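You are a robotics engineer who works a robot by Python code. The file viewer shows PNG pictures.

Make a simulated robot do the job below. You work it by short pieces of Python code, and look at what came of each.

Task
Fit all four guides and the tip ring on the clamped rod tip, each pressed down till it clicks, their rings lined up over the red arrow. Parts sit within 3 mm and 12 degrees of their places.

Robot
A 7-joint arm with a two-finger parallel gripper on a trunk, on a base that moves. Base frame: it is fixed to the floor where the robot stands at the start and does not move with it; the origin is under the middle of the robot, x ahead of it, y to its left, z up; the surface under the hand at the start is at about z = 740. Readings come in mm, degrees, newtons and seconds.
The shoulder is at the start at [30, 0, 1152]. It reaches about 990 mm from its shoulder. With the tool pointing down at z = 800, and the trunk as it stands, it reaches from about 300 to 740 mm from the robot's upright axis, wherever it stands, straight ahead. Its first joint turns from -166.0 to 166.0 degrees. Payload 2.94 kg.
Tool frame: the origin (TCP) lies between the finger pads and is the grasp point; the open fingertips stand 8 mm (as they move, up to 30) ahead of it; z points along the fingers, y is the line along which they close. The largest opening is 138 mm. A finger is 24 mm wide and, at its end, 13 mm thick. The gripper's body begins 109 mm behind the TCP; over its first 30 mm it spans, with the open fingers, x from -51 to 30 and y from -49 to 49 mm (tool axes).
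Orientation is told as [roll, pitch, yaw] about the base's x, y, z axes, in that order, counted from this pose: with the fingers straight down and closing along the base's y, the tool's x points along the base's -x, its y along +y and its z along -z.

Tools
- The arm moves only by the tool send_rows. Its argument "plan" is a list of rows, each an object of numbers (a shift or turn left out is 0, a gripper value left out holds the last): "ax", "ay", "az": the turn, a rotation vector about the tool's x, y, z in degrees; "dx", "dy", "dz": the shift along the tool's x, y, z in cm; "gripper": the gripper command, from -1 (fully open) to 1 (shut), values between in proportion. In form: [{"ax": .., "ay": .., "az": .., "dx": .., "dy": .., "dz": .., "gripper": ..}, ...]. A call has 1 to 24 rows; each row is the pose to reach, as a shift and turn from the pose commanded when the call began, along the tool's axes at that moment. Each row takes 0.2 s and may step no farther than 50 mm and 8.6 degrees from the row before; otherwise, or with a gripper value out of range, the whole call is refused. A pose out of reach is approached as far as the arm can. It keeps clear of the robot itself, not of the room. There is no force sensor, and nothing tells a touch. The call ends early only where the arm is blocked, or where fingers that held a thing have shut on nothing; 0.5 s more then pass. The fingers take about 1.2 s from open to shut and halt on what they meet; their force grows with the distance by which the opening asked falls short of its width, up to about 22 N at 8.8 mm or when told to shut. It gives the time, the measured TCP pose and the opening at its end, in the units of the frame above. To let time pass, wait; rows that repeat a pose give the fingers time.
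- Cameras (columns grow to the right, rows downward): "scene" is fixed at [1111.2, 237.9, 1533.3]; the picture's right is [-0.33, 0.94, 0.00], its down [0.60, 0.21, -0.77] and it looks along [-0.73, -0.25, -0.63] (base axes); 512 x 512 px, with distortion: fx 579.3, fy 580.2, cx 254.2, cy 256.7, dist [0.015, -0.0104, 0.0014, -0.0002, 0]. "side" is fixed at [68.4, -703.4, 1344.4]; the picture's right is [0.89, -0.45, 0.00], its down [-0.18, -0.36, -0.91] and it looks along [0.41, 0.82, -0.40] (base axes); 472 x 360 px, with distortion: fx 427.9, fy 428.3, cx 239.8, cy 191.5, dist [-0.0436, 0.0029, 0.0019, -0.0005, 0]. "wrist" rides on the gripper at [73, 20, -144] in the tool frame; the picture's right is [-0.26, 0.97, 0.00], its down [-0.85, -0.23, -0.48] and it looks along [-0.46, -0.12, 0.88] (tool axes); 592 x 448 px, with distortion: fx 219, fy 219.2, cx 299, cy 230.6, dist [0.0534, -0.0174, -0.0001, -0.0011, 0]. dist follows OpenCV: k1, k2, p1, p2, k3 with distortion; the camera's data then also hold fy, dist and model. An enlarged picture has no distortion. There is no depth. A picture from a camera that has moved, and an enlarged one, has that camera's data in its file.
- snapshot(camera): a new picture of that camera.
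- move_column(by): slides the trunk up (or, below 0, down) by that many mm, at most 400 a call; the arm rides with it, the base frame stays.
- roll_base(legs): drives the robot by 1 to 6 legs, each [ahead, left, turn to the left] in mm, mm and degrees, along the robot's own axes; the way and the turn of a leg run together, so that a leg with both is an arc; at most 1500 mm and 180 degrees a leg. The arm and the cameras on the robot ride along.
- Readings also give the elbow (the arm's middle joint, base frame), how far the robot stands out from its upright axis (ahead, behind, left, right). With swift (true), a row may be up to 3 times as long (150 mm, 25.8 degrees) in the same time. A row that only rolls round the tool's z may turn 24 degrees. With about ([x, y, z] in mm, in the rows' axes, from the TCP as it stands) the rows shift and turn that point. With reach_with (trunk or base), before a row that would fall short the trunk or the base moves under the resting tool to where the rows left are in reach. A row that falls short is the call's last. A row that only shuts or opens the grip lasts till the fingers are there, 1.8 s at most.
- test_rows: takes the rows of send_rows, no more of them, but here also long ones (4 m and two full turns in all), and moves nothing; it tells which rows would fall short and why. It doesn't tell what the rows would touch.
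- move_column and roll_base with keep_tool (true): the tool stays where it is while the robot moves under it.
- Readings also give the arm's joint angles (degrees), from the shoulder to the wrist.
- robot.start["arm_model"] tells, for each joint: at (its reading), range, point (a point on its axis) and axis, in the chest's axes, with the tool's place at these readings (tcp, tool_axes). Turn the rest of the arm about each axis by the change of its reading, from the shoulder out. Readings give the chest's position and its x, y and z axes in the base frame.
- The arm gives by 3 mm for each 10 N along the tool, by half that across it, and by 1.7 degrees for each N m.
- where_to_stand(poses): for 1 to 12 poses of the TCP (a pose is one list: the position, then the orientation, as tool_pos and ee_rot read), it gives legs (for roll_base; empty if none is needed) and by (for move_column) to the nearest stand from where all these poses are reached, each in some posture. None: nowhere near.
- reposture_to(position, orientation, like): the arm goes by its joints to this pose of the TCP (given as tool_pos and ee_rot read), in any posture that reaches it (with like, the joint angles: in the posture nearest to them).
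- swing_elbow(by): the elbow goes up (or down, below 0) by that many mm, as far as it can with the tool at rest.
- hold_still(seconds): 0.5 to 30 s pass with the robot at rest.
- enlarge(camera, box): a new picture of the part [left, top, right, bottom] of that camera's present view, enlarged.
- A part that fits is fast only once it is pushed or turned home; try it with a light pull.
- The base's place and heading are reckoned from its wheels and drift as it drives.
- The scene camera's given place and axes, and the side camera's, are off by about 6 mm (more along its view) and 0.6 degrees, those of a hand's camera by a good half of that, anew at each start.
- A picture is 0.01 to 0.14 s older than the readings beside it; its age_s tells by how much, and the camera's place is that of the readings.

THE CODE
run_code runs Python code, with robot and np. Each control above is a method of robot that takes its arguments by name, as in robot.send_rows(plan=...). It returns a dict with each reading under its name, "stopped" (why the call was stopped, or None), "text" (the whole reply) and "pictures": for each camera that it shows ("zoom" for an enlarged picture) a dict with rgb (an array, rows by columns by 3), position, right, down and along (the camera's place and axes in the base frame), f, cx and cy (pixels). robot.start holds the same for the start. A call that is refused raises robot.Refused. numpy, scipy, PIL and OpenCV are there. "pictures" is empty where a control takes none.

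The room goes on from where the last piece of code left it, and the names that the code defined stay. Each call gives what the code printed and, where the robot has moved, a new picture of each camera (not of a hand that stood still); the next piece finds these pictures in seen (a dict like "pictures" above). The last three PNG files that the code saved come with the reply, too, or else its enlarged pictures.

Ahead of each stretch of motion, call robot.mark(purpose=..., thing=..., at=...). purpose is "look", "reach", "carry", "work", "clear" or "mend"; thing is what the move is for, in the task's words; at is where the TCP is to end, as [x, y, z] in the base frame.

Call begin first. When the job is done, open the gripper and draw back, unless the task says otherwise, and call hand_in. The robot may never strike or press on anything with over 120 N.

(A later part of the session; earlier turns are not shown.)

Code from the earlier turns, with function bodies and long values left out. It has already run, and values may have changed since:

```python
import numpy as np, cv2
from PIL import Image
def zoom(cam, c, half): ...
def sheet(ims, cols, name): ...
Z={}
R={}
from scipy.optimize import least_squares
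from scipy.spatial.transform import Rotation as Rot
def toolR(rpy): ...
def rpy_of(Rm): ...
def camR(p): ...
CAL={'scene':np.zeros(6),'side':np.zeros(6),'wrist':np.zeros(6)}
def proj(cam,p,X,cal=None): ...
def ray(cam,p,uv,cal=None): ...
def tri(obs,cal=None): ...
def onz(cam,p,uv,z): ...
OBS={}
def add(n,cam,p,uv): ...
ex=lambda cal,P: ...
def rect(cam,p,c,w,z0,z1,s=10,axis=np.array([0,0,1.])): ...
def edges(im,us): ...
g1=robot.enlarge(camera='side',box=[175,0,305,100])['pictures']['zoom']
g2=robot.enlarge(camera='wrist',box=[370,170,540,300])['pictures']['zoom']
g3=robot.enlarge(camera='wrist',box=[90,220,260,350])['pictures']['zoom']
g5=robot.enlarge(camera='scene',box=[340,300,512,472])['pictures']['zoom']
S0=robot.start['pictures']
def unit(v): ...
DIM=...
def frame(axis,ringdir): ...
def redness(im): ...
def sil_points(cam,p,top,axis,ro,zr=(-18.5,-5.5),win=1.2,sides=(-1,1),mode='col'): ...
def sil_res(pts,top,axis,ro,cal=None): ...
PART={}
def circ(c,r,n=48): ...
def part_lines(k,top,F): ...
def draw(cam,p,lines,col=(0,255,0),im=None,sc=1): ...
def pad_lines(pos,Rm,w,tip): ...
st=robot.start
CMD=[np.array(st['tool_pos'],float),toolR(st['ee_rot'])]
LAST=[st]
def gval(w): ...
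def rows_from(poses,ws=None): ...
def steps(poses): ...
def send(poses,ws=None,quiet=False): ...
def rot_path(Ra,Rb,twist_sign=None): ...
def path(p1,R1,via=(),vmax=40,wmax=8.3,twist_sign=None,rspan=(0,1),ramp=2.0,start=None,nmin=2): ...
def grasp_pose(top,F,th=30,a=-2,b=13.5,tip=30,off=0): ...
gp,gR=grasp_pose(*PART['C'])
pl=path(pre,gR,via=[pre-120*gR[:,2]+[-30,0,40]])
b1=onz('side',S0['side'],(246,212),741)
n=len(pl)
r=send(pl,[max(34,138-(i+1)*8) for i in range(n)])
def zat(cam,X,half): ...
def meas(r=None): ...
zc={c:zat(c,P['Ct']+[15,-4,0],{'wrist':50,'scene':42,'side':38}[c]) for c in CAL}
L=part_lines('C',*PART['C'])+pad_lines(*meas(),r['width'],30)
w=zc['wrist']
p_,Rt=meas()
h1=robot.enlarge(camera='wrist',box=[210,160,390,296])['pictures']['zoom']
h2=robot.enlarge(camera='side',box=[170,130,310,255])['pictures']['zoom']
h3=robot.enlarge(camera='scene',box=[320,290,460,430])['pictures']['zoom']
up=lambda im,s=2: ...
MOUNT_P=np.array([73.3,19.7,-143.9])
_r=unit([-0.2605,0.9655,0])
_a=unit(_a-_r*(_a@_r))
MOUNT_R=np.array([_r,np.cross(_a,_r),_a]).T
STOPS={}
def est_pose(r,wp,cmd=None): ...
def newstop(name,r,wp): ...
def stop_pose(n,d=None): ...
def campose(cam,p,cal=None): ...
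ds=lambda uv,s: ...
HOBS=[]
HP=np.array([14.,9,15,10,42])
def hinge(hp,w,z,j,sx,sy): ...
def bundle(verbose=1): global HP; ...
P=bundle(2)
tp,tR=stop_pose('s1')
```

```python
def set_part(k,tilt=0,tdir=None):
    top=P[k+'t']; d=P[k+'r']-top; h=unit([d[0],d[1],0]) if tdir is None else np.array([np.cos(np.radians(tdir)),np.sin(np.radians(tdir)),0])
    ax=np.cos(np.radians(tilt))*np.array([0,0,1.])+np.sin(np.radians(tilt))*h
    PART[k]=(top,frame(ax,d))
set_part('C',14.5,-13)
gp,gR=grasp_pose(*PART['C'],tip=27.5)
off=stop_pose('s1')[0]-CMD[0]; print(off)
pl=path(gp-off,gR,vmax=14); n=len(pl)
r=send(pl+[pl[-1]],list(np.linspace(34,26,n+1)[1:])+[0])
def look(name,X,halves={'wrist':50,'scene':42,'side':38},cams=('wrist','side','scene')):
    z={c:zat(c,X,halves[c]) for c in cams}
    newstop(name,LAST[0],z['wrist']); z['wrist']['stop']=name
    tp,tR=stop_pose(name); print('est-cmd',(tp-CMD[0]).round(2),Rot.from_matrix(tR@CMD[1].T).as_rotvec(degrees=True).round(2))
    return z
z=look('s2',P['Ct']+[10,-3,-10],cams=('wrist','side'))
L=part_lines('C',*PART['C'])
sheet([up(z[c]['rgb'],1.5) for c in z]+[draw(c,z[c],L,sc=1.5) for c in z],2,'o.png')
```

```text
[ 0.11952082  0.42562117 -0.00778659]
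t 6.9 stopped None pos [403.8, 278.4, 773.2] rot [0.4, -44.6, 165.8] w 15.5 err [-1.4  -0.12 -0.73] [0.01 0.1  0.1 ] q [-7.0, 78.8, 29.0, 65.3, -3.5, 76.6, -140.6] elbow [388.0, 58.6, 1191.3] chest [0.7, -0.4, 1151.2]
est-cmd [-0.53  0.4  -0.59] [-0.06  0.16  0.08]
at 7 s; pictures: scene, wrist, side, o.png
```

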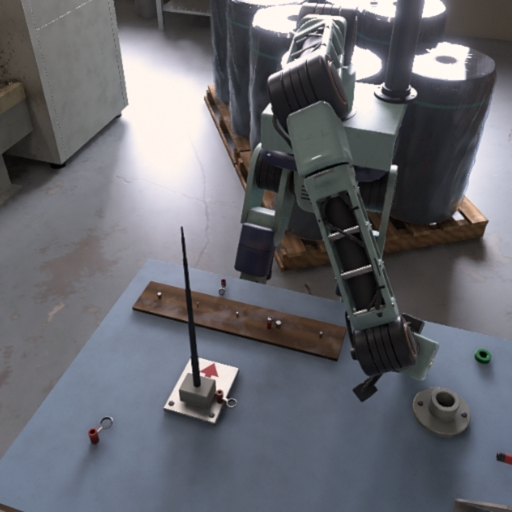

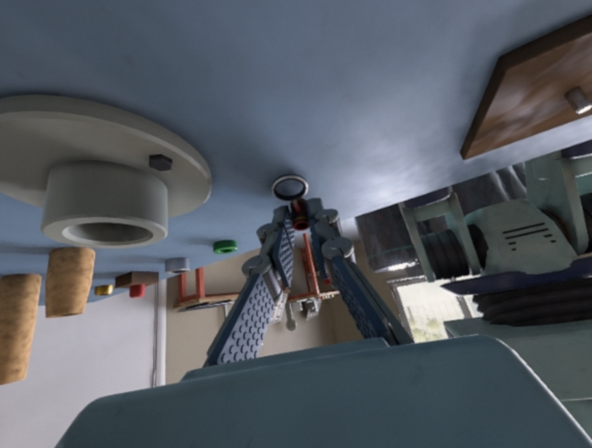

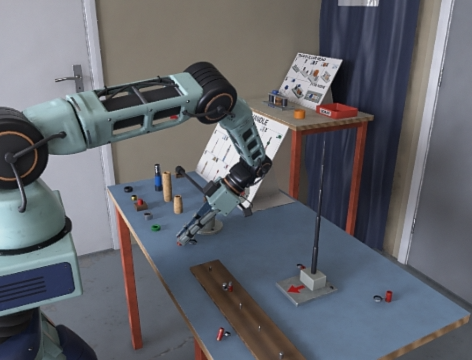

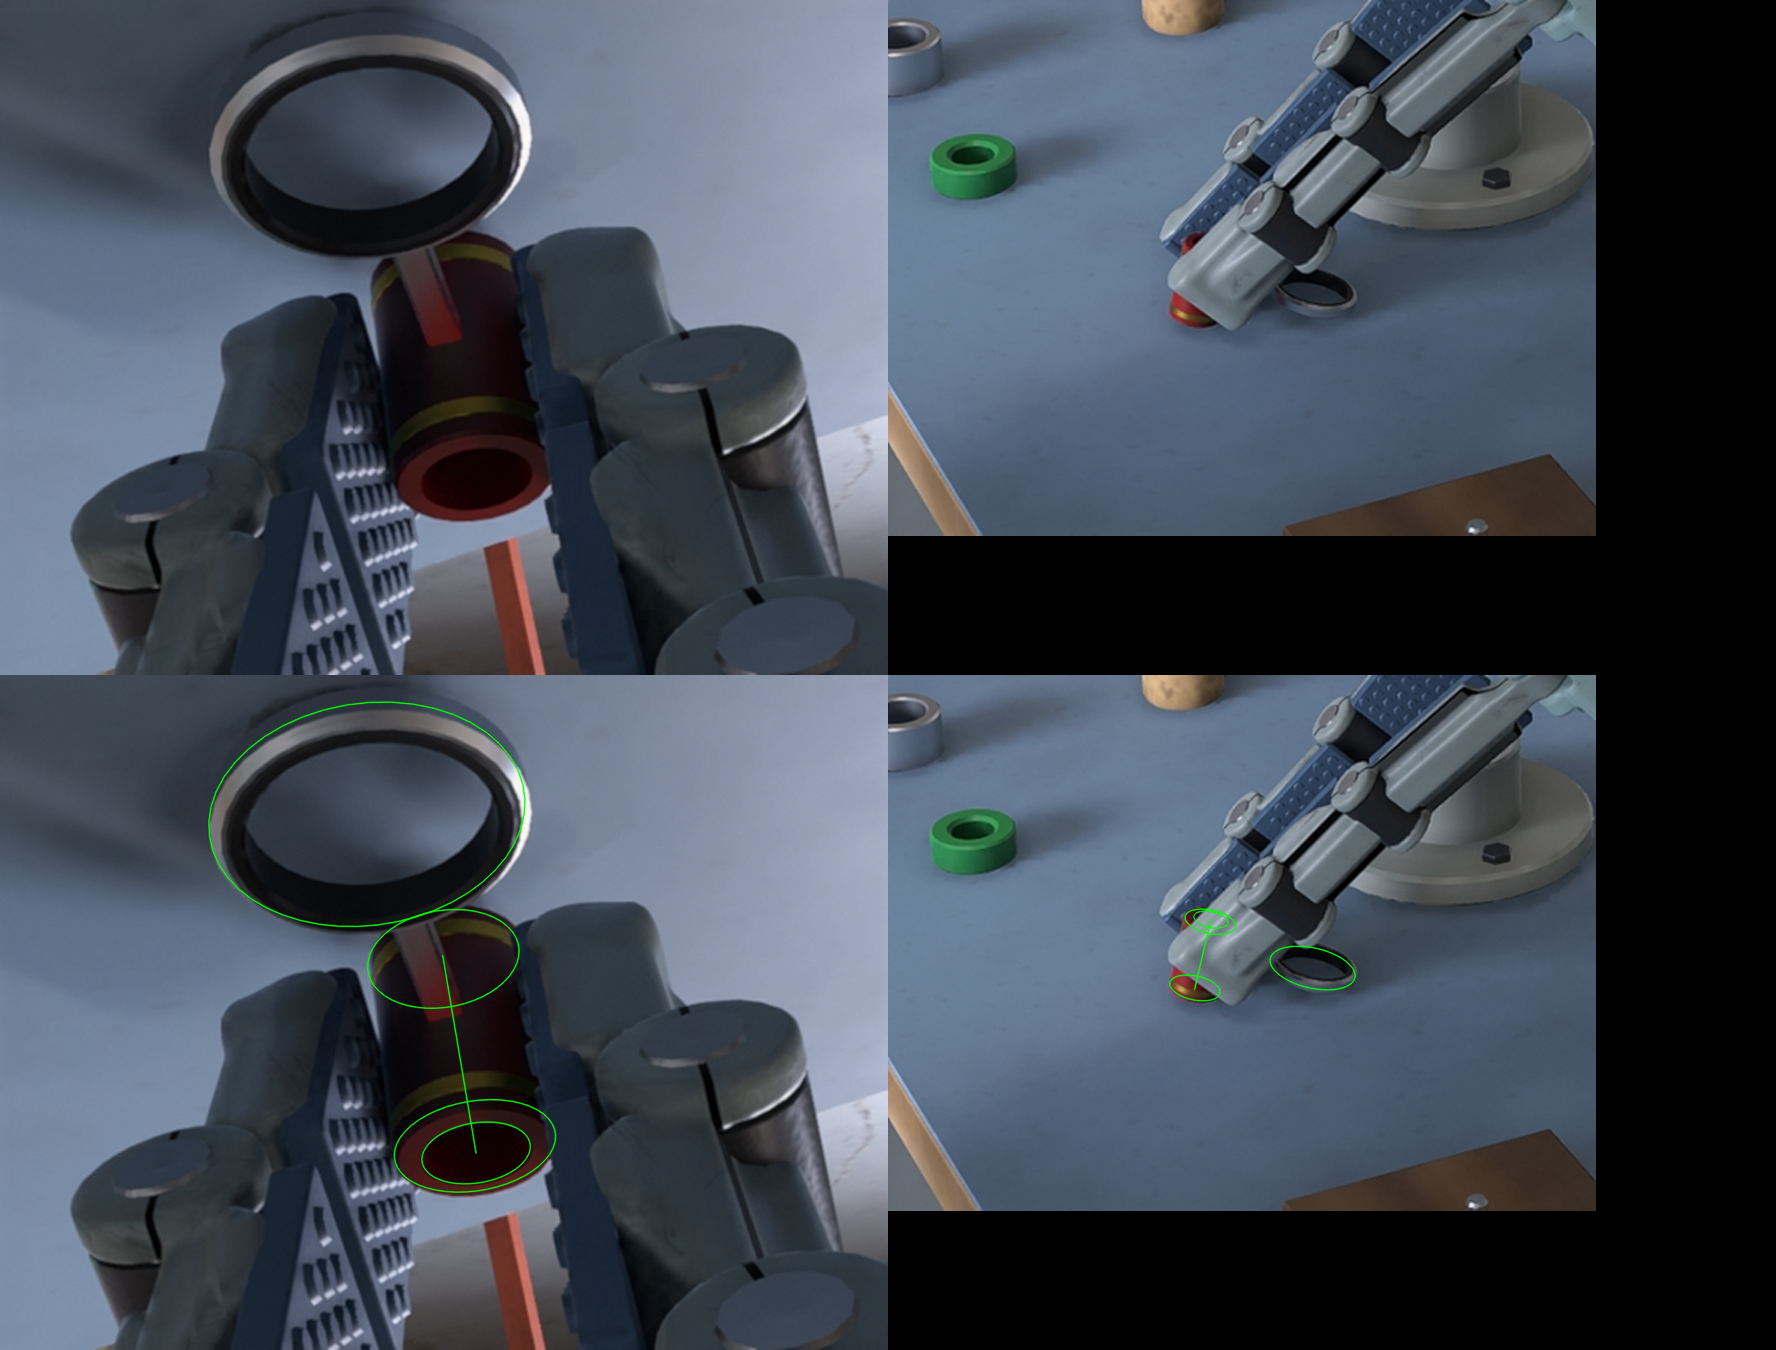

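```python
z2=z
def inhand(stop,top,F):
    tp,tR=stop_pose(stop); return tR.T@(top-tp), tR.T@F
HOLD={'C':inhand('s2',*PART['C'])}; print(HOLD['C'])
ARW=unit(np.r_[(P['atip']-P['top'])[:2],0]); FT=frame(np.array([0,0,1.]),ARW)
def tool_for(k,top,F=None):
    F=FT if F is None else F
    Rm=F@HOLD[k][1].T; return top-Rm@HOLD[k][0],Rm
hp,hR=tool_for('C',P['top']+[0,0,24+8]); print(hp,rpy_of(hR))
pl=path(hp,hR,via=[CMD[0]+[10,0,260],hp+[-40,70,70]],rspan=(0.04,0.97),wmax=8.5,ramp=1.5,twist_sign=1)
print(len(pl),steps(pl).max(0))
for p,Rm in pl[::2]: print(p.round(0),rpy_of(Rm).round(0),(p-272*Rm[:,2]).round(0))
print(robot.test_rows(plan=rows_from(pl[-24:]))['text'])
```

```text
(array([-4.94205282, -0.20574377, 13.96522483]), array([[ 0.86481263, -0.00025313, -0.50209466],
       [ 0.00088104, -0.99999757,  0.00202166],
       [-0.50209395, -0.00219072, -0.8648103 ]]))
[ 588.09775028  -38.88878566 1139.69892963] [  0.1339394  -30.13867886   0.63867543]
23 [28.07237346  8.4976947 ]
[406. 278. 793.] [  0. -44. 166.] [591. 233. 987.]
[411. 272. 846.] [ 11. -37. 147.] [ 572.  228. 1061.]
[419. 260. 896.] [ 16. -27. 131.] [ 553.  218. 1130.]
[431. 242. 944.] [ 16. -18. 117.] [ 534.  203. 1193.]
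[444. 218. 989.] [ 13. -11. 102.] [ 517.  183. 1249.]
[ 460.  191. 1030.] [ 9. -6. 87.] [ 500.  160. 1298.]
[ 478.  159. 1068.] [ 3. -5. 72.] [ 485.  132. 1338.]
[ 498.  123. 1101.] [-2. -7. 56.] [ 472.  102. 1371.]
[ 520.   84. 1128.] [ -6. -12.  41.] [ 460.   68. 1393.]
[ 543.   42. 1148.] [ -6. -19.  26.] [ 452.   31. 1404.]
[ 568.   -3. 1155.] [ -3. -26.  10.] [ 446.   -8. 1398.]
[ 588.  -39. 1140.] [  0. -30.   1.] [ 452.  -41. 1375.]
every row is in reach
at 7 s; pictures: scene, wrist, side
```

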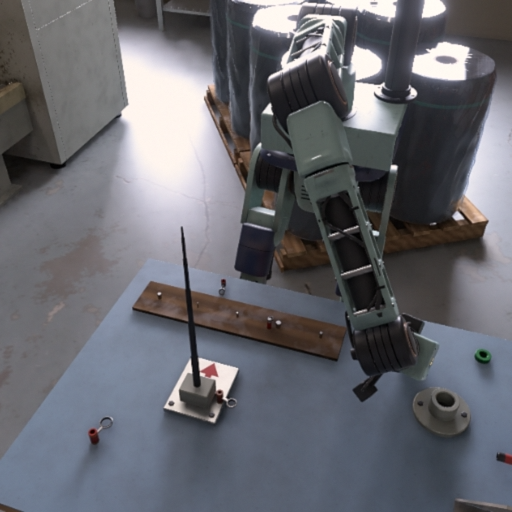

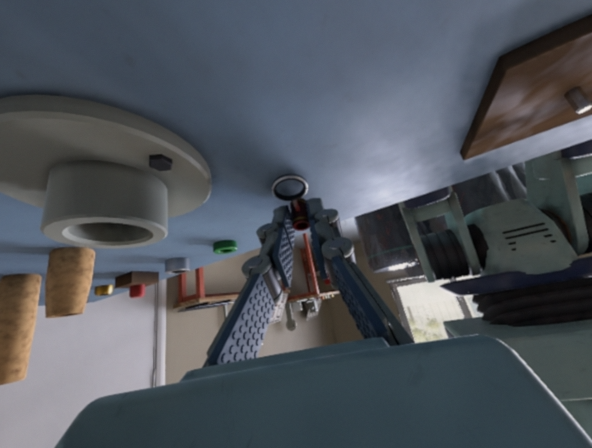

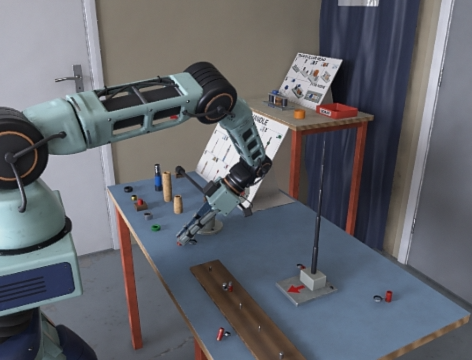

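```python
robot.mark(purpose='carry',thing='largest guide',at=hp.round(1).tolist())
r=send(pl)
z=look('s3',P['top']+[-8,0,12]); z3=z
def held(k,stop):
    tp,tR=stop_pose(stop); return tp+tR@HOLD[k][0], tR@HOLD[k][1]
def rod_lines(): t=P['top']; return [np.array([t,t-[0,0,250]]),circ(t,1.0)]
def show(z,L,name='o.png'):
    sheet([z[c]['rgb'] for c in z]+[draw(c,z[c],L) for c in z],len(z),name)
show(z,part_lines('C',*held('C','s3'))+rod_lines())
```

```text
t 12.0 stopped None pos [587.2, -39.7, 1139.8] rot [0.1, -30.1, 0.7] w 15.5 err [-0.9  -0.81  0.1 ] [-0.03  0.04  0.04] q [-1.2, 9.9, -7.7, 106.7, 8.6, 33.8, -12.7] elbow [124.0, -1.8, 1499.6] chest [0.5, -0.4, 1151.2]
est-cmd [-0.15 -0.83 -0.29] [ 0.01  0.04 -0.  ]
at 12 s; pictures: scene, wrist, side, o.png
```

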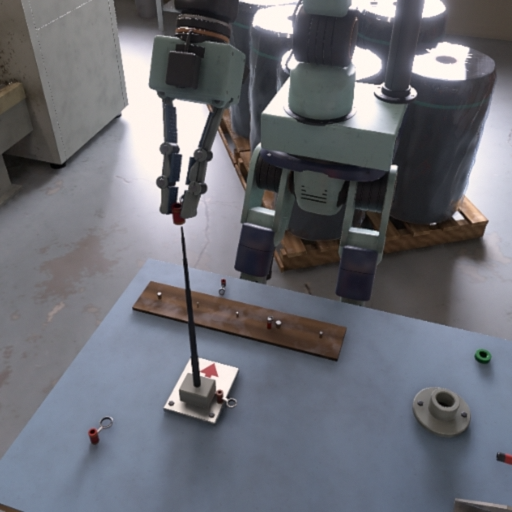

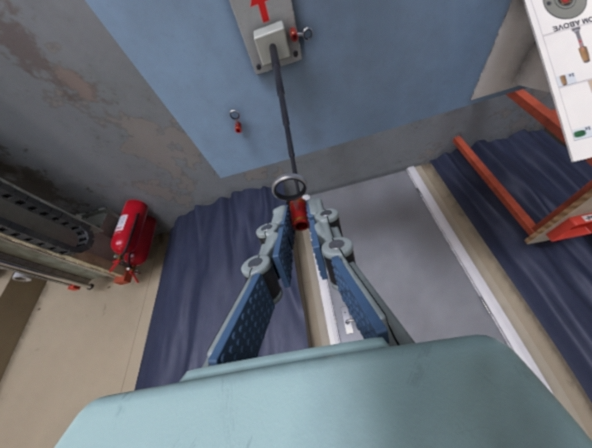

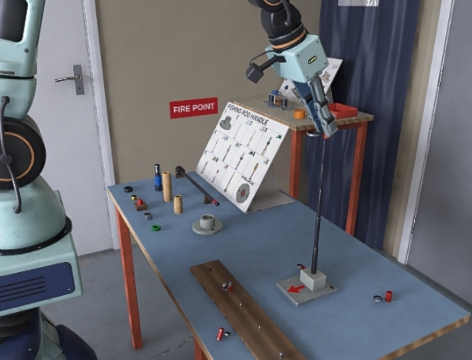

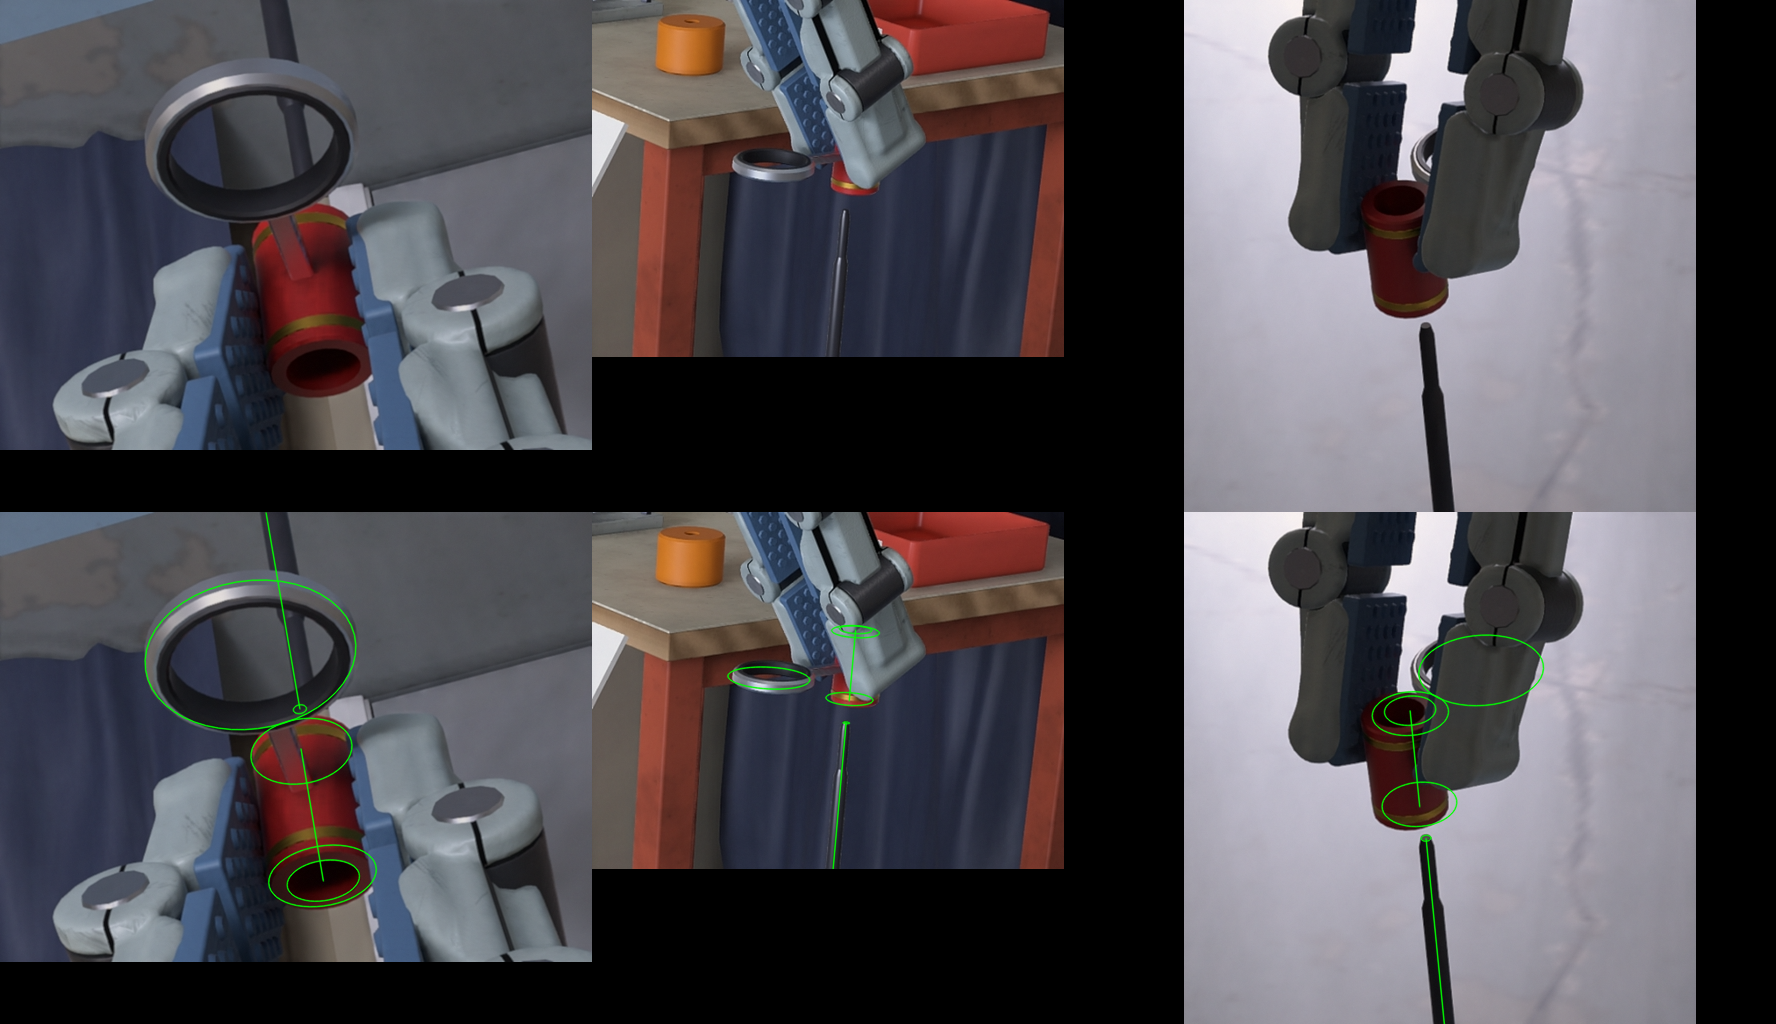

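```python
k1=robot.enlarge(camera='wrist',box=[215,15,375,136])['pictures']['zoom']; k1['stop']='s3'
k2=robot.enlarge(camera='wrist',box=[210,160,390,296])['pictures']['zoom']; k2['stop']='s3'
sheet([up(z['scene']['rgb']),up(z['side']['rgb'])],2,'a.png')
Image.fromarray(up(k1['rgb'])).save('b.png'); Image.fromarray(up(k2['rgb'])).save('c.png')
```

```text
at 12 s; pictures: b.png, c.png
```

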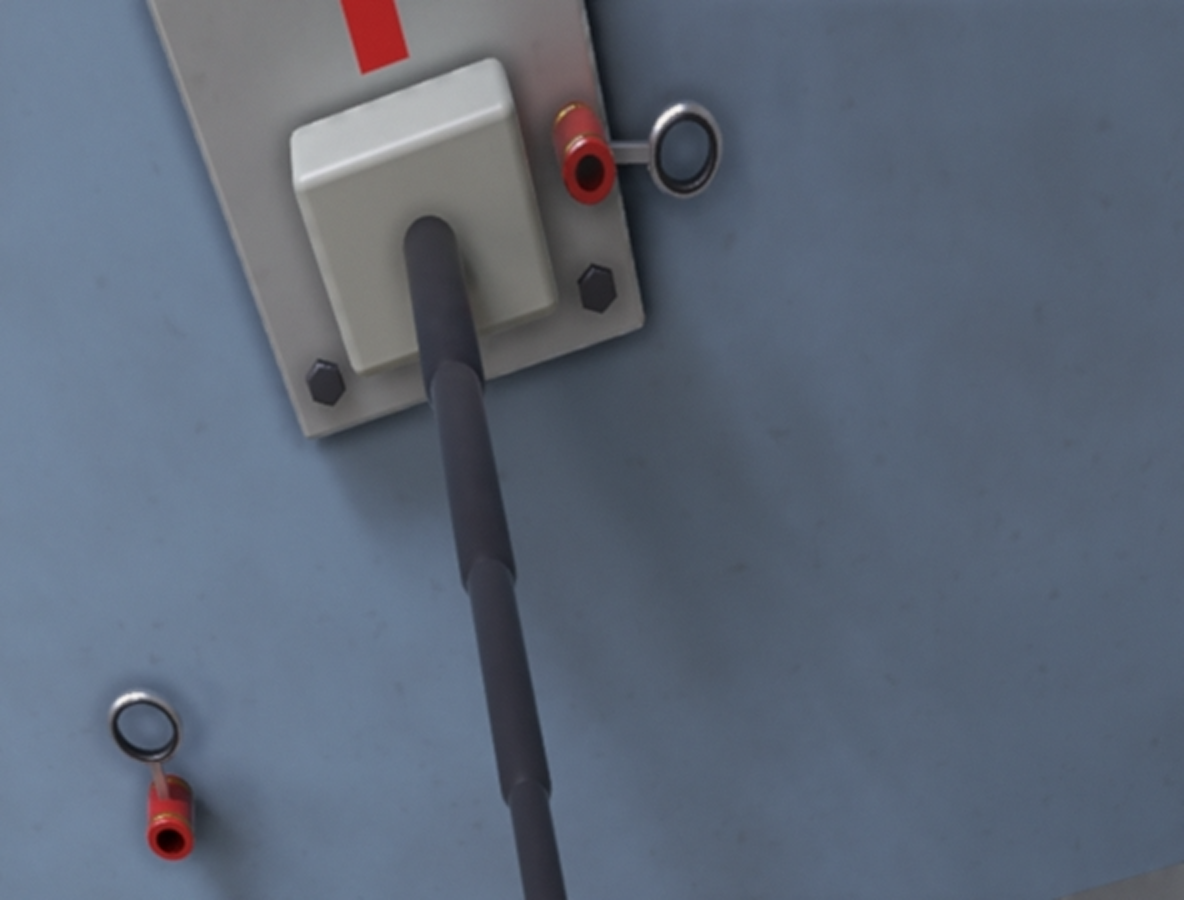

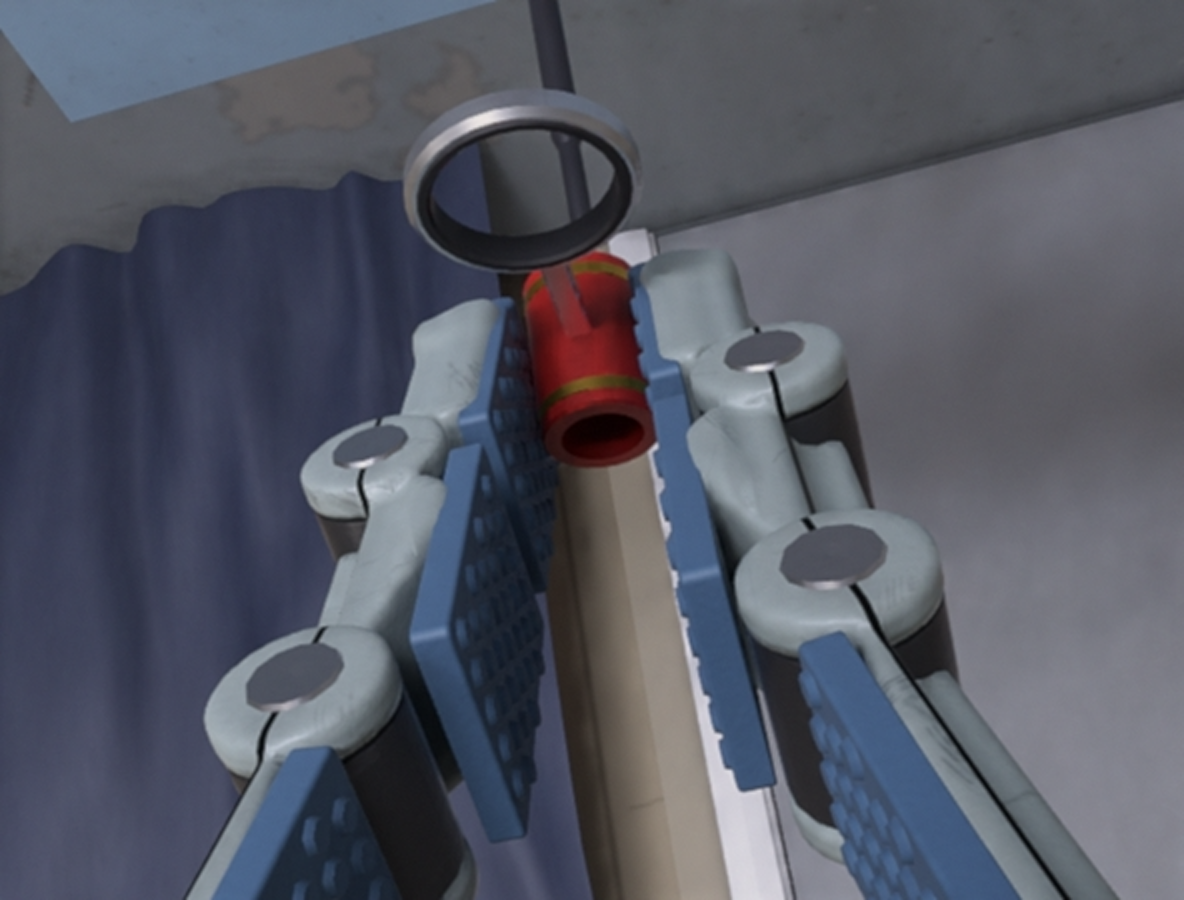

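View /workdir/runs/start0/a.png

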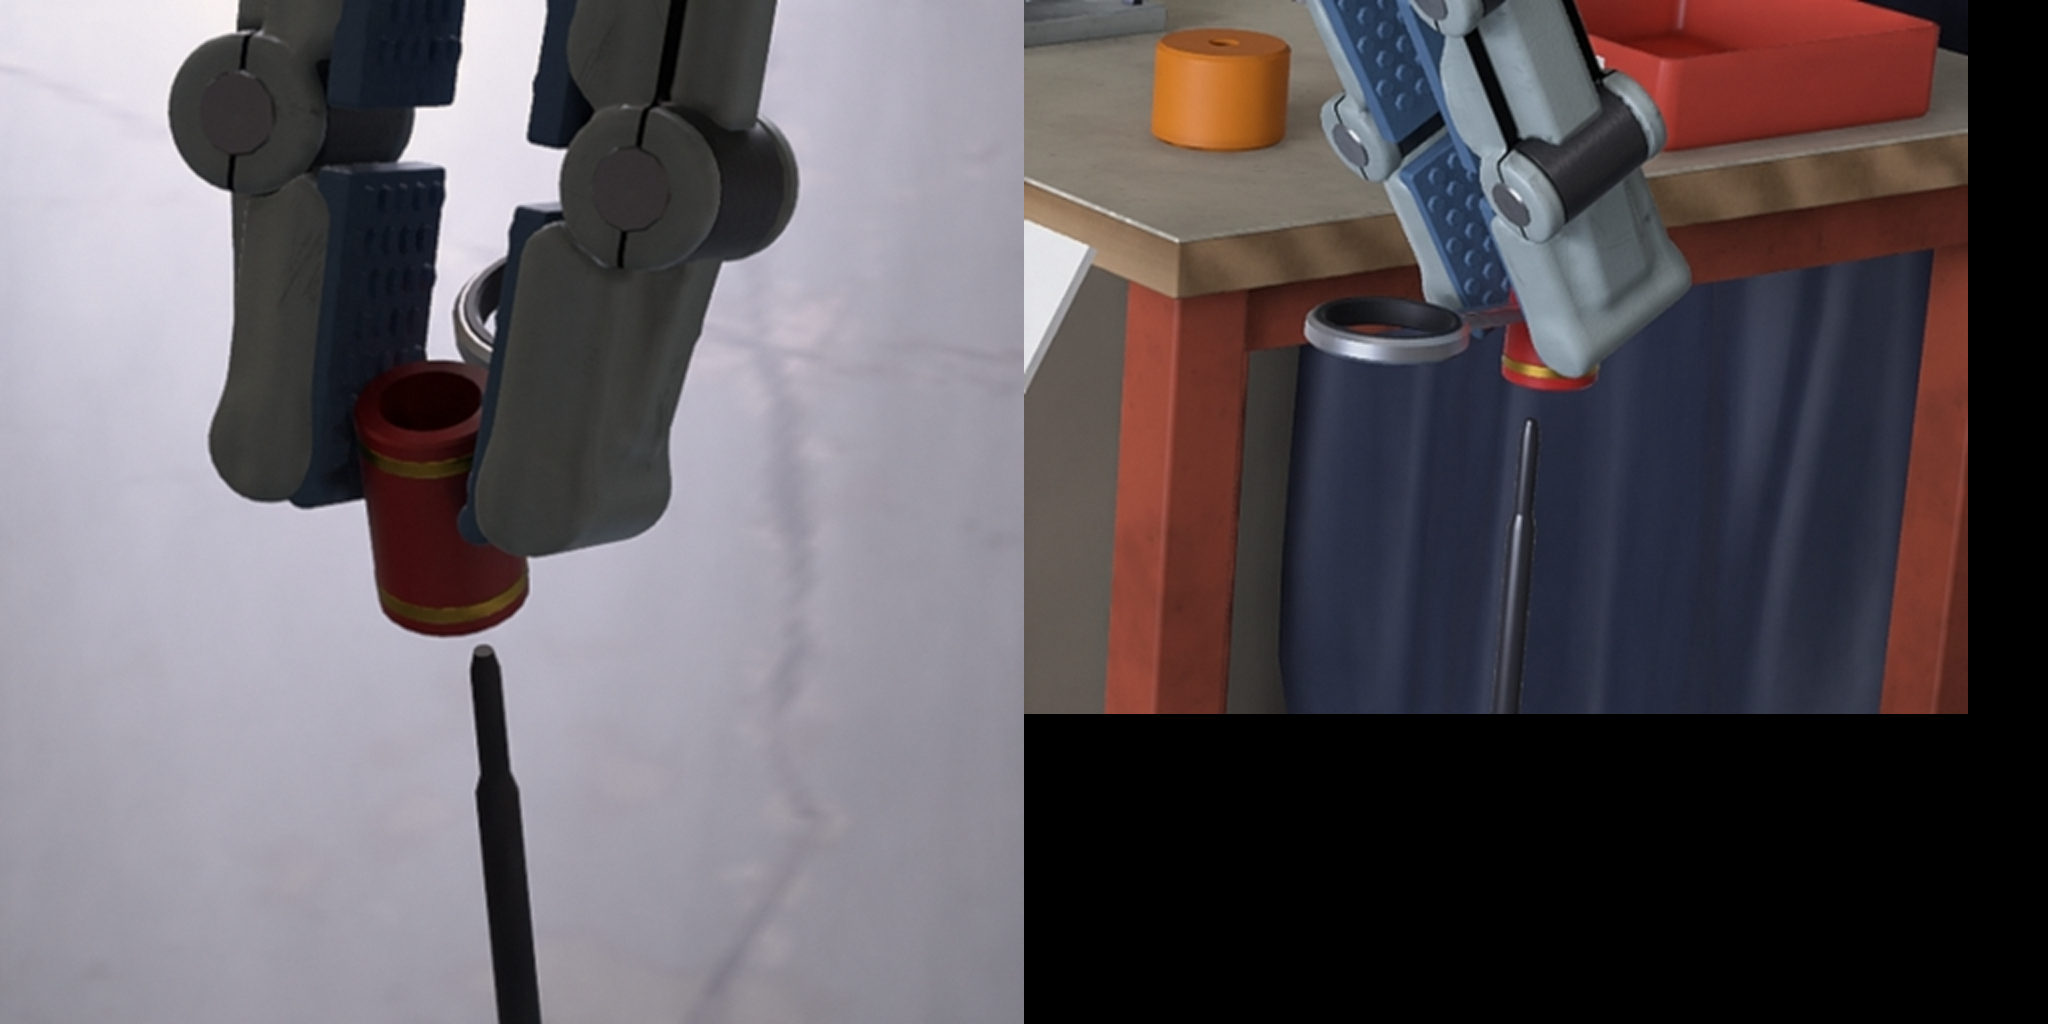

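```python
zs_,zd_=z3['scene'],z3['side']
HOBS+=[('s3','scene',zs_,ds((237,111),2),0,-1,-1),('s3','scene',zs_,ds((630,188),2),0,-1,1),
 ('s3','side',zd_,ds((1350-1024,146),2),0,1,1),('s3','side',zd_,ds((1511-1024,206),2),0,1,-1),
 ('s3','wrist',k2,ds((764,350),2),0,1,1),('s3','wrist',k2,ds((370,445),2),0,1,-1)]
add('Dt','wrist',k1,ds((589,172),2)); add('Dr','wrist',k1,ds((685.5,151),2)); add('Et','wrist',k1,ds((170.5,840),2)); add('Er','wrist',k1,ds((144.5,727),2))
add('bolt-','wrist',k1,ds((325,384),2)); add('bolt+','wrist',k1,ds((597,290),2))
add('C3t','wrist',k2,ds((602.5,434),2)); add('C3t','scene',zs_,ds((431,400),2))
add('C3r','wrist',k2,ds((523,192),2)); add('C3r','side',zd_,ds((1387-1024,317),2))
add('top','scene',zs_,ds((483.5,652),2)); add('top','side',zd_,ds((1531-1024,420),2))
RODSEG=[(0,16,3.0),(17,51,4.4),(53,106,6.0),(108,171,7.7),(173,244,9.8),(247,315,12.2)]
def rod_center(cam,p,depth,win=1.5,c=None):
    dia=[d for a,b,d in RODSEG if a<=depth<=b][0]; c=P['top'] if c is None else c
    im,us,zs,u=rect(cam,p,c-[0,0,depth],dia/2+win+2,-1.5,1.5,s=20)
    g=cv2.GaussianBlur(im.astype(float),(0,0),2).mean(0); d=np.linalg.norm(np.gradient(g,axis=0),axis=1)
    cs=np.arange(-win,win,.02); best=max(((np.sqrt(np.interp(x-w/2,us,d)*np.interp(x+w/2,us,d)),x,w) for x in cs for w in np.arange(dia-.3,dia+.31,.1)))
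    return proj(cam,p,c-[0,0,depth]+best[1]*u)[0],best
LOBS=[]
for cam,p,dep in [('scene',R['scene'][0],[10,35,80]),('scene',R['scene'][2],[200]),('scene',R['scene'][3],[290]),('side',R['side'][0],[10,35,70]),('side',R['side'][2],[200]),('side',R['side'][3],[280]),
   ('wrist',R['wrist'][0],[10,35,80]),('wrist',R['wrist'][1],[140,200,280]),('wrist',k1,[90,140,205,285]),('wrist',k2,[11,40])]:
    for d in dep:
        uv,b=rod_center(cam,p,d,win=2); LOBS.append((cam,p,uv)); print(cam,d,np.round(b,2),end='; ')
print()
def lres(cal,P): return sil_res([(c,p,uv,0) for c,p,uv in LOBS],P['top'],np.array([0,0,1.]),0,cal)
ex=lambda cal,P:np.r_[(P['atip'][2]-P['a+'][2])/.1,(P['atip'][2]-P['a-'][2])/.1,(P['bolt+'][2]-P['bolt-'][2])/.1,lres(cal,P)/.1]
P=bundle(2); print(lres(CAL,P).round(2))
```

```text
scene 10 [37.46 -0.06  3.1 ]; scene 35 [33.6  -0.06  4.5 ]; scene 80 [28.5 -0.1  6.1]; scene 200 [11.  -0.1  9.8]; scene 290 [22.55 -0.1  12.2 ]; side 10 [ 4.69 -0.14  3.  ]; side 35 [ 5.66 -0.06  4.2 ]; side 70 [ 4.94 -0.1   5.7 ]; side 200 [8.38 0.   9.8 ]; side 280 [ 8.16  0.1  12.2 ]; wrist 10 [ 8.06 -0.2   3.1 ]; wrist 35 [11.63 -0.2   4.5 ]; wrist 80 [ 9.76 -0.2   6.  ]; wrist 140 [ 9.92 -0.2   7.8 ]; wrist 200 [ 8.92 -0.2   9.8 ]; wrist 280 [ 7.06 -0.2  12.1 ]; wrist 90 [ 8.79 -1.3   6.2 ]; wrist 140 [ 8.07 -1.34  7.9 ]; wrist 205 [ 4.52 -1.3   9.9 ]; wrist 285 [ 3.7  -1.26 12.2 ]; wrist 11 [ 7.14 -1.26  3.2 ]; wrist 40 [ 7.21 -1.26  4.5 ]; 
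cost 34.70900505530341 134 HP [13.12 13.64 13.21 14.86 39.92]
scene [-0.25  2.03 -4.3  -0.65  0.   -0.15] [0.86 0.78 0.99 0.04 0.06 0.05]
side [ 0.23 -2.72  1.63  0.28  0.3  -0.19] [1.13 1.17 1.14 0.06 0.07 0.04]
wrist [-1.23 -0.51 -2.35  0.17  0.08 -0.02] [0.17 0.32 0.54 0.06 0.06 0.04]
s0 [ -0.55   0.45  -0.17  -0.02   0.05   0.03 -30.65   0.05] [ 447.65   58.23 1221.43] [ 0.02  0.03 -0.09]
s1 [ 0.28 -0.09  0.17  0.03  0.03  0.02 -9.04  0.49] [435.63 271.51 802.95] [  0.57 -44.93 165.66]
s2 [ 0.  0. -0. -0.  0.  0.  0.  0.] [404.66 278.92 773.34] [  0.51 -44.64 165.69]
s3 [ 0.24 -0.38 -0.01 -0.   -0.01 -0.   -9.81 -0.54] [ 588.2  -40.1 1139.4] [  0.15 -30.11   0.62]
At [339.8 -95.9 764.3] [0.4 0.4 0.7] [(0.2, -0.0), (0.2, 0.0), (-0.1, -0.1)]
Ar [352.2 -94.9 746.6] [0.4 0.4 0.8] [(0.5, 0.1), (0.2, 0.1), (-0.3, 0.1)]
Bt [415.4  24.1 773. ] [0.3 0.3 0.7] [(-0.1, 0.1), (-0.2, -0.1), (-0.0, 0.1)]
peg [407.7  39.1 760.9] [0.3 0.3 0.7] [(-0.0, -0.3), (0.3, 0.2), (0.3, -0.1)]
Br [403.6  22.7 762.6] [0.3 0.3 0.7] [(-0.8, 0.0), (-0.6, -0.1), (0.5, 0.0)]
Ct [390.8 282.4 765.9] [0.4 0.3 0.7] [(-0.0, -0.1), (0.2, 0.1), (-0.2, -0.1), (-0.3, 0.1)]
Cr [420.  275.1 747.4] [0.4 0.3 0.7] [(0.2, -0.3), (-0.2, -0.2), (-0.0, 0.2), (0.0, -0.4)]
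Dt [596.5  -0.  774.9] [0.3 0.3 0.7] [(-0.0, -0.1), (0.1, 0.2), (0.1, 0.2), (0.1, -0.2)]
Dr [602.   22.3 764.4] [0.3 0.3 0.7] [(0.9, -0.4), (0.6, 0.6), (-0.1, 0.3), (-0.2, 0.4)]
Et [ 721.1 -157.4  765. ] [0.5 0.5 0.8] [(-0.1, 0.2), (-0.4, -0.1), (-0.0, 0.2), (-0.4, -0.1)]
Er [ 693.4 -152.   754.5] [0.5 0.4 0.8] [(-0.1, 0.2), (-1.1, 0.5), (-0.5, 1.0), (0.2, 0.4)]
top [ 598.5  -37.8 1096.4] [0.3 0.3 0.6] [(-0.3, -0.1), (0.2, -0.9), (0.8, -0.8), (-0.3, -0.3), (-0.0, 0.5)]
atip [527.  -38.8 751.4] [0.4 0.3 0.7] [(-0.3, 0.9), (-0.1, -0.3), (-0.4, -0.9)]
a+ [552.9 -20.8 751.3] [0.4 0.3 0.7] [(-0.6, 0.1), (-0.0, -0.8), (0.1, -0.6)]
a- [553.6 -56.4 751.4] [0.4 0.4 0.7] [(0.3, -0.3), (-0.1, -0.4)]
bolt- [627.4 -72.1 752.9] [0.4 0.4 0.7] [(-0.2, -0.3), (0.3, 0.4), (0.5, 0.1), (0.3, -0.3)]
bolt+ [626.1  -2.2 752.9] [0.4 0.4 0.7] [(-0.5, -0.2), (0.5, 0.1), (0.2, -0.3)]
green [351.5 397.4 750.5] [0.6 0.5 0.7] [(0.0, 0.3), (0.5, 0.7), (0.2, 0.9)]
C3t [ 600.   -40.1 1128.2] [0.4 0.3 0.6] [(0.0, -0.0), (-0.0, -0.0)]
C3r [ 565.5  -40.3 1118.4] [0.4 0.3 0.6] [(0.0, 1.0), (-0.9, 0.9)]
[[-0.3, -0.6], [-0.1, 0.6], [-0.5, -0.5], [-0.4, 0.1], [1.1, -1.3], [-0.0, -0.0], [0.8, 0.5], [-2.0, 1.1], [-0.5, 0.4], [0.6, -0.3], [0.7, 0.7], [0.5, 0.2], [-0.2, -0.1], [-0.2, 0.4], [-0.3, -0.3], [-0.4, 0.7], [0.6, -0.0], [-0.1, -1.0], [0.3, -1.2], [-0.6, -0.8], [-0.2, -0.3]]
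[ 0.    0.   -0.03 -0.03 -0.02 -0.03  0.03 -0.04 -0.04 -0.01 -0.02 -0.02 -0.01 -0.01 -0.    0.01 -0.01 -0.05 -0.02  0.01  0.04  0.04]
at 12 s; pictures: none, as the robot has not moved
```

```python
for k in DIM: DIM[k].update(b1=-3.3,b2=-21.3,Rb=DIM[k]['R']-1.9,zr=-10.5,L=24.)
DN=['ro','ri','b1','b2','Rb','rr','zr','L']
def occl(X,o,k,top,F,stop,feat):
    D=DIM[k]; d=o-X; d/=np.linalg.norm(d,axis=1)[:,None]; ts=np.arange(0.6,70,.4)
    Q=X[:,None]+ts[None,:,None]*d[:,None]; q=(Q-top)@F; hit=np.zeros(len(X),bool)
    rr=np.hypot(q[...,0],q[...,1])
    if feat=='Rb': hit|=((rr<D['ro']+.5)&(q[...,2]<.5)&(q[...,2]>-24)).any(1)
    else:
        r2=np.hypot(q[...,0]-D['rr'],q[...,1])
        hit|=((r2<D['R']+.6)&(r2>D['R']-3.8)&(abs(q[...,2]+12)<2.6)).any(1)
        hit|=((abs(q[...,1])<2.2)&(q[...,0]>D['ro'])&(q[...,0]<D['rr']-D['R']+1)&(abs(q[...,2]+13.5)<3.6)).any(1)
    if stop:
        tp,tR=stop_pose(stop); q=(Q-tp)@tR; w=STOPS[stop]['w']; w=max(w,2*D['ro'])+.1
        hit|=((abs(q[...,0])<12.5)&(abs(q[...,1])>w/2)&(abs(q[...,1])<w/2+15)&(q[...,2]<28.5)).any(1)
        hit|=((abs(q[...,0])<14)&(np.hypot(abs(q[...,1])-w/2-13.5,q[...,2]+9.5)<8.5)).any(1)
    return hit
def feat_pts(f,D,a):
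    c,s=np.cos(a),np.sin(a); o=np.ones_like(a)
    if f=='ri': return np.stack([D['ri']*c,D['ri']*s,0*a],1)
    if f in('b1','b2'): return np.stack([(D['ro']+.1)*c,(D['ro']+.1)*s,D[f]*o],1)
    if f=='L': return np.stack([(D['ro']-.45)*c,(D['ro']-.45)*s,(.25-D['L'])*o],1)
    if f=='Rb': return np.stack([D['rr']+D['Rb']*c,D['Rb']*s,D['zr']*o],1)
def sample(p,uv):
    if '_f' not in p: p['_f']=cv2.GaussianBlur(p['rgb'].astype(np.float32),(0,0),.6)
    uv=uv.astype(np.float32); return cv2.remap(p['_f'],uv[...,0],uv[...,1],cv2.INTER_CUBIC)
def model_pts(f,par,D,cam,p,top,F):
    if f!='sil': return top+feat_pts(f,D,par)@F.T
    o,_=campose(cam,p); u=unit(np.cross(top-o,F[:,2]))
    return top+par[:,:1]*F[:,2]+par[:,1:]*D['ro']*u
def fit_part(k,views,top,F,free=False,wins=(1.0,.6,.4,.4),prior=None,verbose=True):
    D=dict(DIM[k]); top=top.copy(); F=F.copy()
    for win in wins:
        M=[]
        for cam,p,stop in views:
            o,_=campose(cam,p); ppm=p['f']/np.linalg.norm(top-o)
            for f in ['ri','b1','b2','L','Rb','sil']:
                if k=='B' and f=='b1': continue
                if f=='sil':
                    par=np.array([(zz,s) for zz in np.arange(-22.5,-9 if k=='B' else -1.5,.75) for s in(-1,1)]); par2=par+[.01,0]
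                else: par=np.linspace(0,2*np.pi,48,endpoint=False); par2=par+.002
                X=model_pts(f,par,D,cam,p,top,F); uv=proj(cam,p,X); t=proj(cam,p,model_pts(f,par2,D,cam,p,top,F))-uv
                n=np.stack([t[:,1],-t[:,0]],1)/np.linalg.norm(t,axis=1)[:,None]
                Xo=model_pts(f,par,dict(D,ro=D['ro']+.4),cam,p,top,F) if f=='sil' else X
                ok=~occl(Xo,o,k,top,F,stop,f)
                if f in('b1','b2','L'):
                    v=(o-top)@F; ok&=(np.cos(par)*v[0]+np.sin(par)*v[1])/np.hypot(v[0],v[1])>.4
                H,W=p['rgb'].shape[:2]; ok&=(uv[:,0]>8)&(uv[:,0]<W-8)&(uv[:,1]>8)&(uv[:,1]<H-8)
                if ok.sum()<1: continue
                par,uv,n=par[ok],uv[ok],n[ok]
                if f in('b1','b2'):
                    ts=np.linspace(-1,1,61)*(win+.8)*ppm; S=sample(p,uv[:,None]+ts[None,:,None]*n[:,None])
                    y=(S[...,1]-S[...,2])/(S.sum(-1)+30); good=y.max(1)>.05; y=np.clip(y-.45*y.max(1)[:,None],0,None)+1e-9; dt=(y*ts).sum(1)/y.sum(1)
                else:
                    ts=np.linspace(-1,1,41)*max(win*ppm,1.5); S=sample(p,uv[:,None]+ts[None,:,None]*n[:,None])
                    g=np.linalg.norm(np.gradient(cv2.GaussianBlur(S,(7,1),1.5),axis=1),axis=2); j=g.argmax(1); dt=ts[j]; good=(j>1)&(j<39)&(g.max(1)/(ts[1]-ts[0])>2.5)
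                if good.any(): M.append((cam,p,f,par[good],(uv+dt[:,None]*n)[good],n[good],np.hypot(.5,.06*ppm)))
        def un(v):
            F2=Rot.from_rotvec(np.radians(v[3:6])).as_matrix()@F; D2=dict(D)
            for i,nm in enumerate(DN): D2[nm]=D[nm]+v[6+i]
            return top+v[:3],F2,D2
        def res(v):
            t2,F2,D2=un(v)
            r=[((proj(cam,p,model_pts(f,par,D2,cam,p,t2,F2))-uv)*n).sum(1)/s for cam,p,f,par,uv,n,s in M]
            r=np.concatenate(r); r=np.sign(r)*np.sqrt(2*np.log1p(r*r/2))
            return np.r_[r,[(D2[nm]-DIM[k][nm])/(.3 if free else .03) for nm in DN],prior(t2,F2) if prior else []]
        s=least_squares(res,np.zeros(14),diff_step=None); top,F,D=un(s.x)
    sd=np.sqrt(np.diag(np.linalg.inv(s.jac.T@s.jac)))
    if free: DIM[k].update(D)
    if verbose: print(k,'top',top.round(2),'bottom',(top-24*F[:,2]).round(2),'lean xy deg',np.degrees(np.arcsin(F[:2,2])).round(2),'ring dir',np.degrees(np.arctan2(F[1,0],F[0,0])).round(1),'sd',sd[:6].round(2),'rms',np.sqrt(np.mean(s.fun**2)).round(2),len(s.fun),{n:round(D[n],2) for n in DN})
    ims=[]
    for cam,p,stop in views:
        o,_=campose(cam,p); ppm=p['f']/np.linalg.norm(top-o); sc=11/ppm; c=proj(cam,p,top+F@[D['rr']*.45,0,-14])[0]
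        A=np.array([[sc,0,300-sc*c[0]],[0,sc,300-sc*c[1]]]); im=cv2.warpAffine(p['rgb'],A,(600,600),flags=cv2.INTER_CUBIC)
        for cm,pp,f,par,uv,n,_ in M:
            if pp is p:
                for a,b in zip(proj(cam,p,model_pts(f,par,D,cam,p,top,F)),uv):
                    cv2.circle(im,tuple(int(x) for x in np.round(A@np.r_[b,1])),1,(0,255,255),-1); cv2.circle(im,tuple(int(x) for x in np.round(A@np.r_[a,1])),1,(0,255,0),-1)
        ims.append(im)
    return top,F,ims
allims=[]
for k,t,td in [('C',14.5,-13),('E',0,None)]:
    set_part(k,t,td); v=[(c,Z[k,c],None) for c in CAL]+([('wrist',zc['wrist'],'s1')] if k=='C' else [('wrist',k1,None)])
    t_,F_,ims=fit_part(k,v,*PART[k],free=True); allims+=ims[:3]
d=P['C3r']-P['C3t']
t3,F3,ims=fit_part('C',[(c,z3[c],'s3') for c in CAL],P['C3t'],frame(np.array([0,0,1.]),d))
sheet(allims+ims,3,'o.png')
```

```text
C top [391.03 282.34 765.97] bottom [385.19 283.91 742.75] lean xy deg [14.09 -3.75] ring dir -14.1 sd [0.02 0.01 0.02 0.06 0.07 0.04] rms 0.98 769 {'ro': 7.57, 'ri': 5.17, 'b1': -2.95, 'b2': -21.07, 'Rb': 11.75, 'rr': 33.88, 'zr': -10.01, 'L': 24.76}
E top [ 721.16 -157.53  764.83] bottom [ 721.26 -157.41  740.83] lean xy deg [-0.24 -0.27] ring dir 169.3 sd [0.02 0.02 0.02 0.08 0.08 0.05] rms 0.84 772 {'ro': 6.58, 'ri': 4.15, 'b1': -2.96, 'b2': -20.94, 'Rb': 9.21, 'rr': 27.99, 'zr': -9.94, 'L': 24.53}
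C top [ 600.29  -40.13 1128.42] bottom [ 600.18  -39.74 1104.43] lean xy deg [ 0.25 -0.93] ring dir -179.4 sd [0.02 0.02 0.02 0.08 0.06 0.04] rms 0.87 344 {'ro': 7.58, 'ri': 5.18, 'b1': -2.97, 'b2': -21.07, 'Rb': 11.76, 'rr': 33.92, 'zr': -10.05, 'L': 24.67}
at 12 s; pictures: o.png
```

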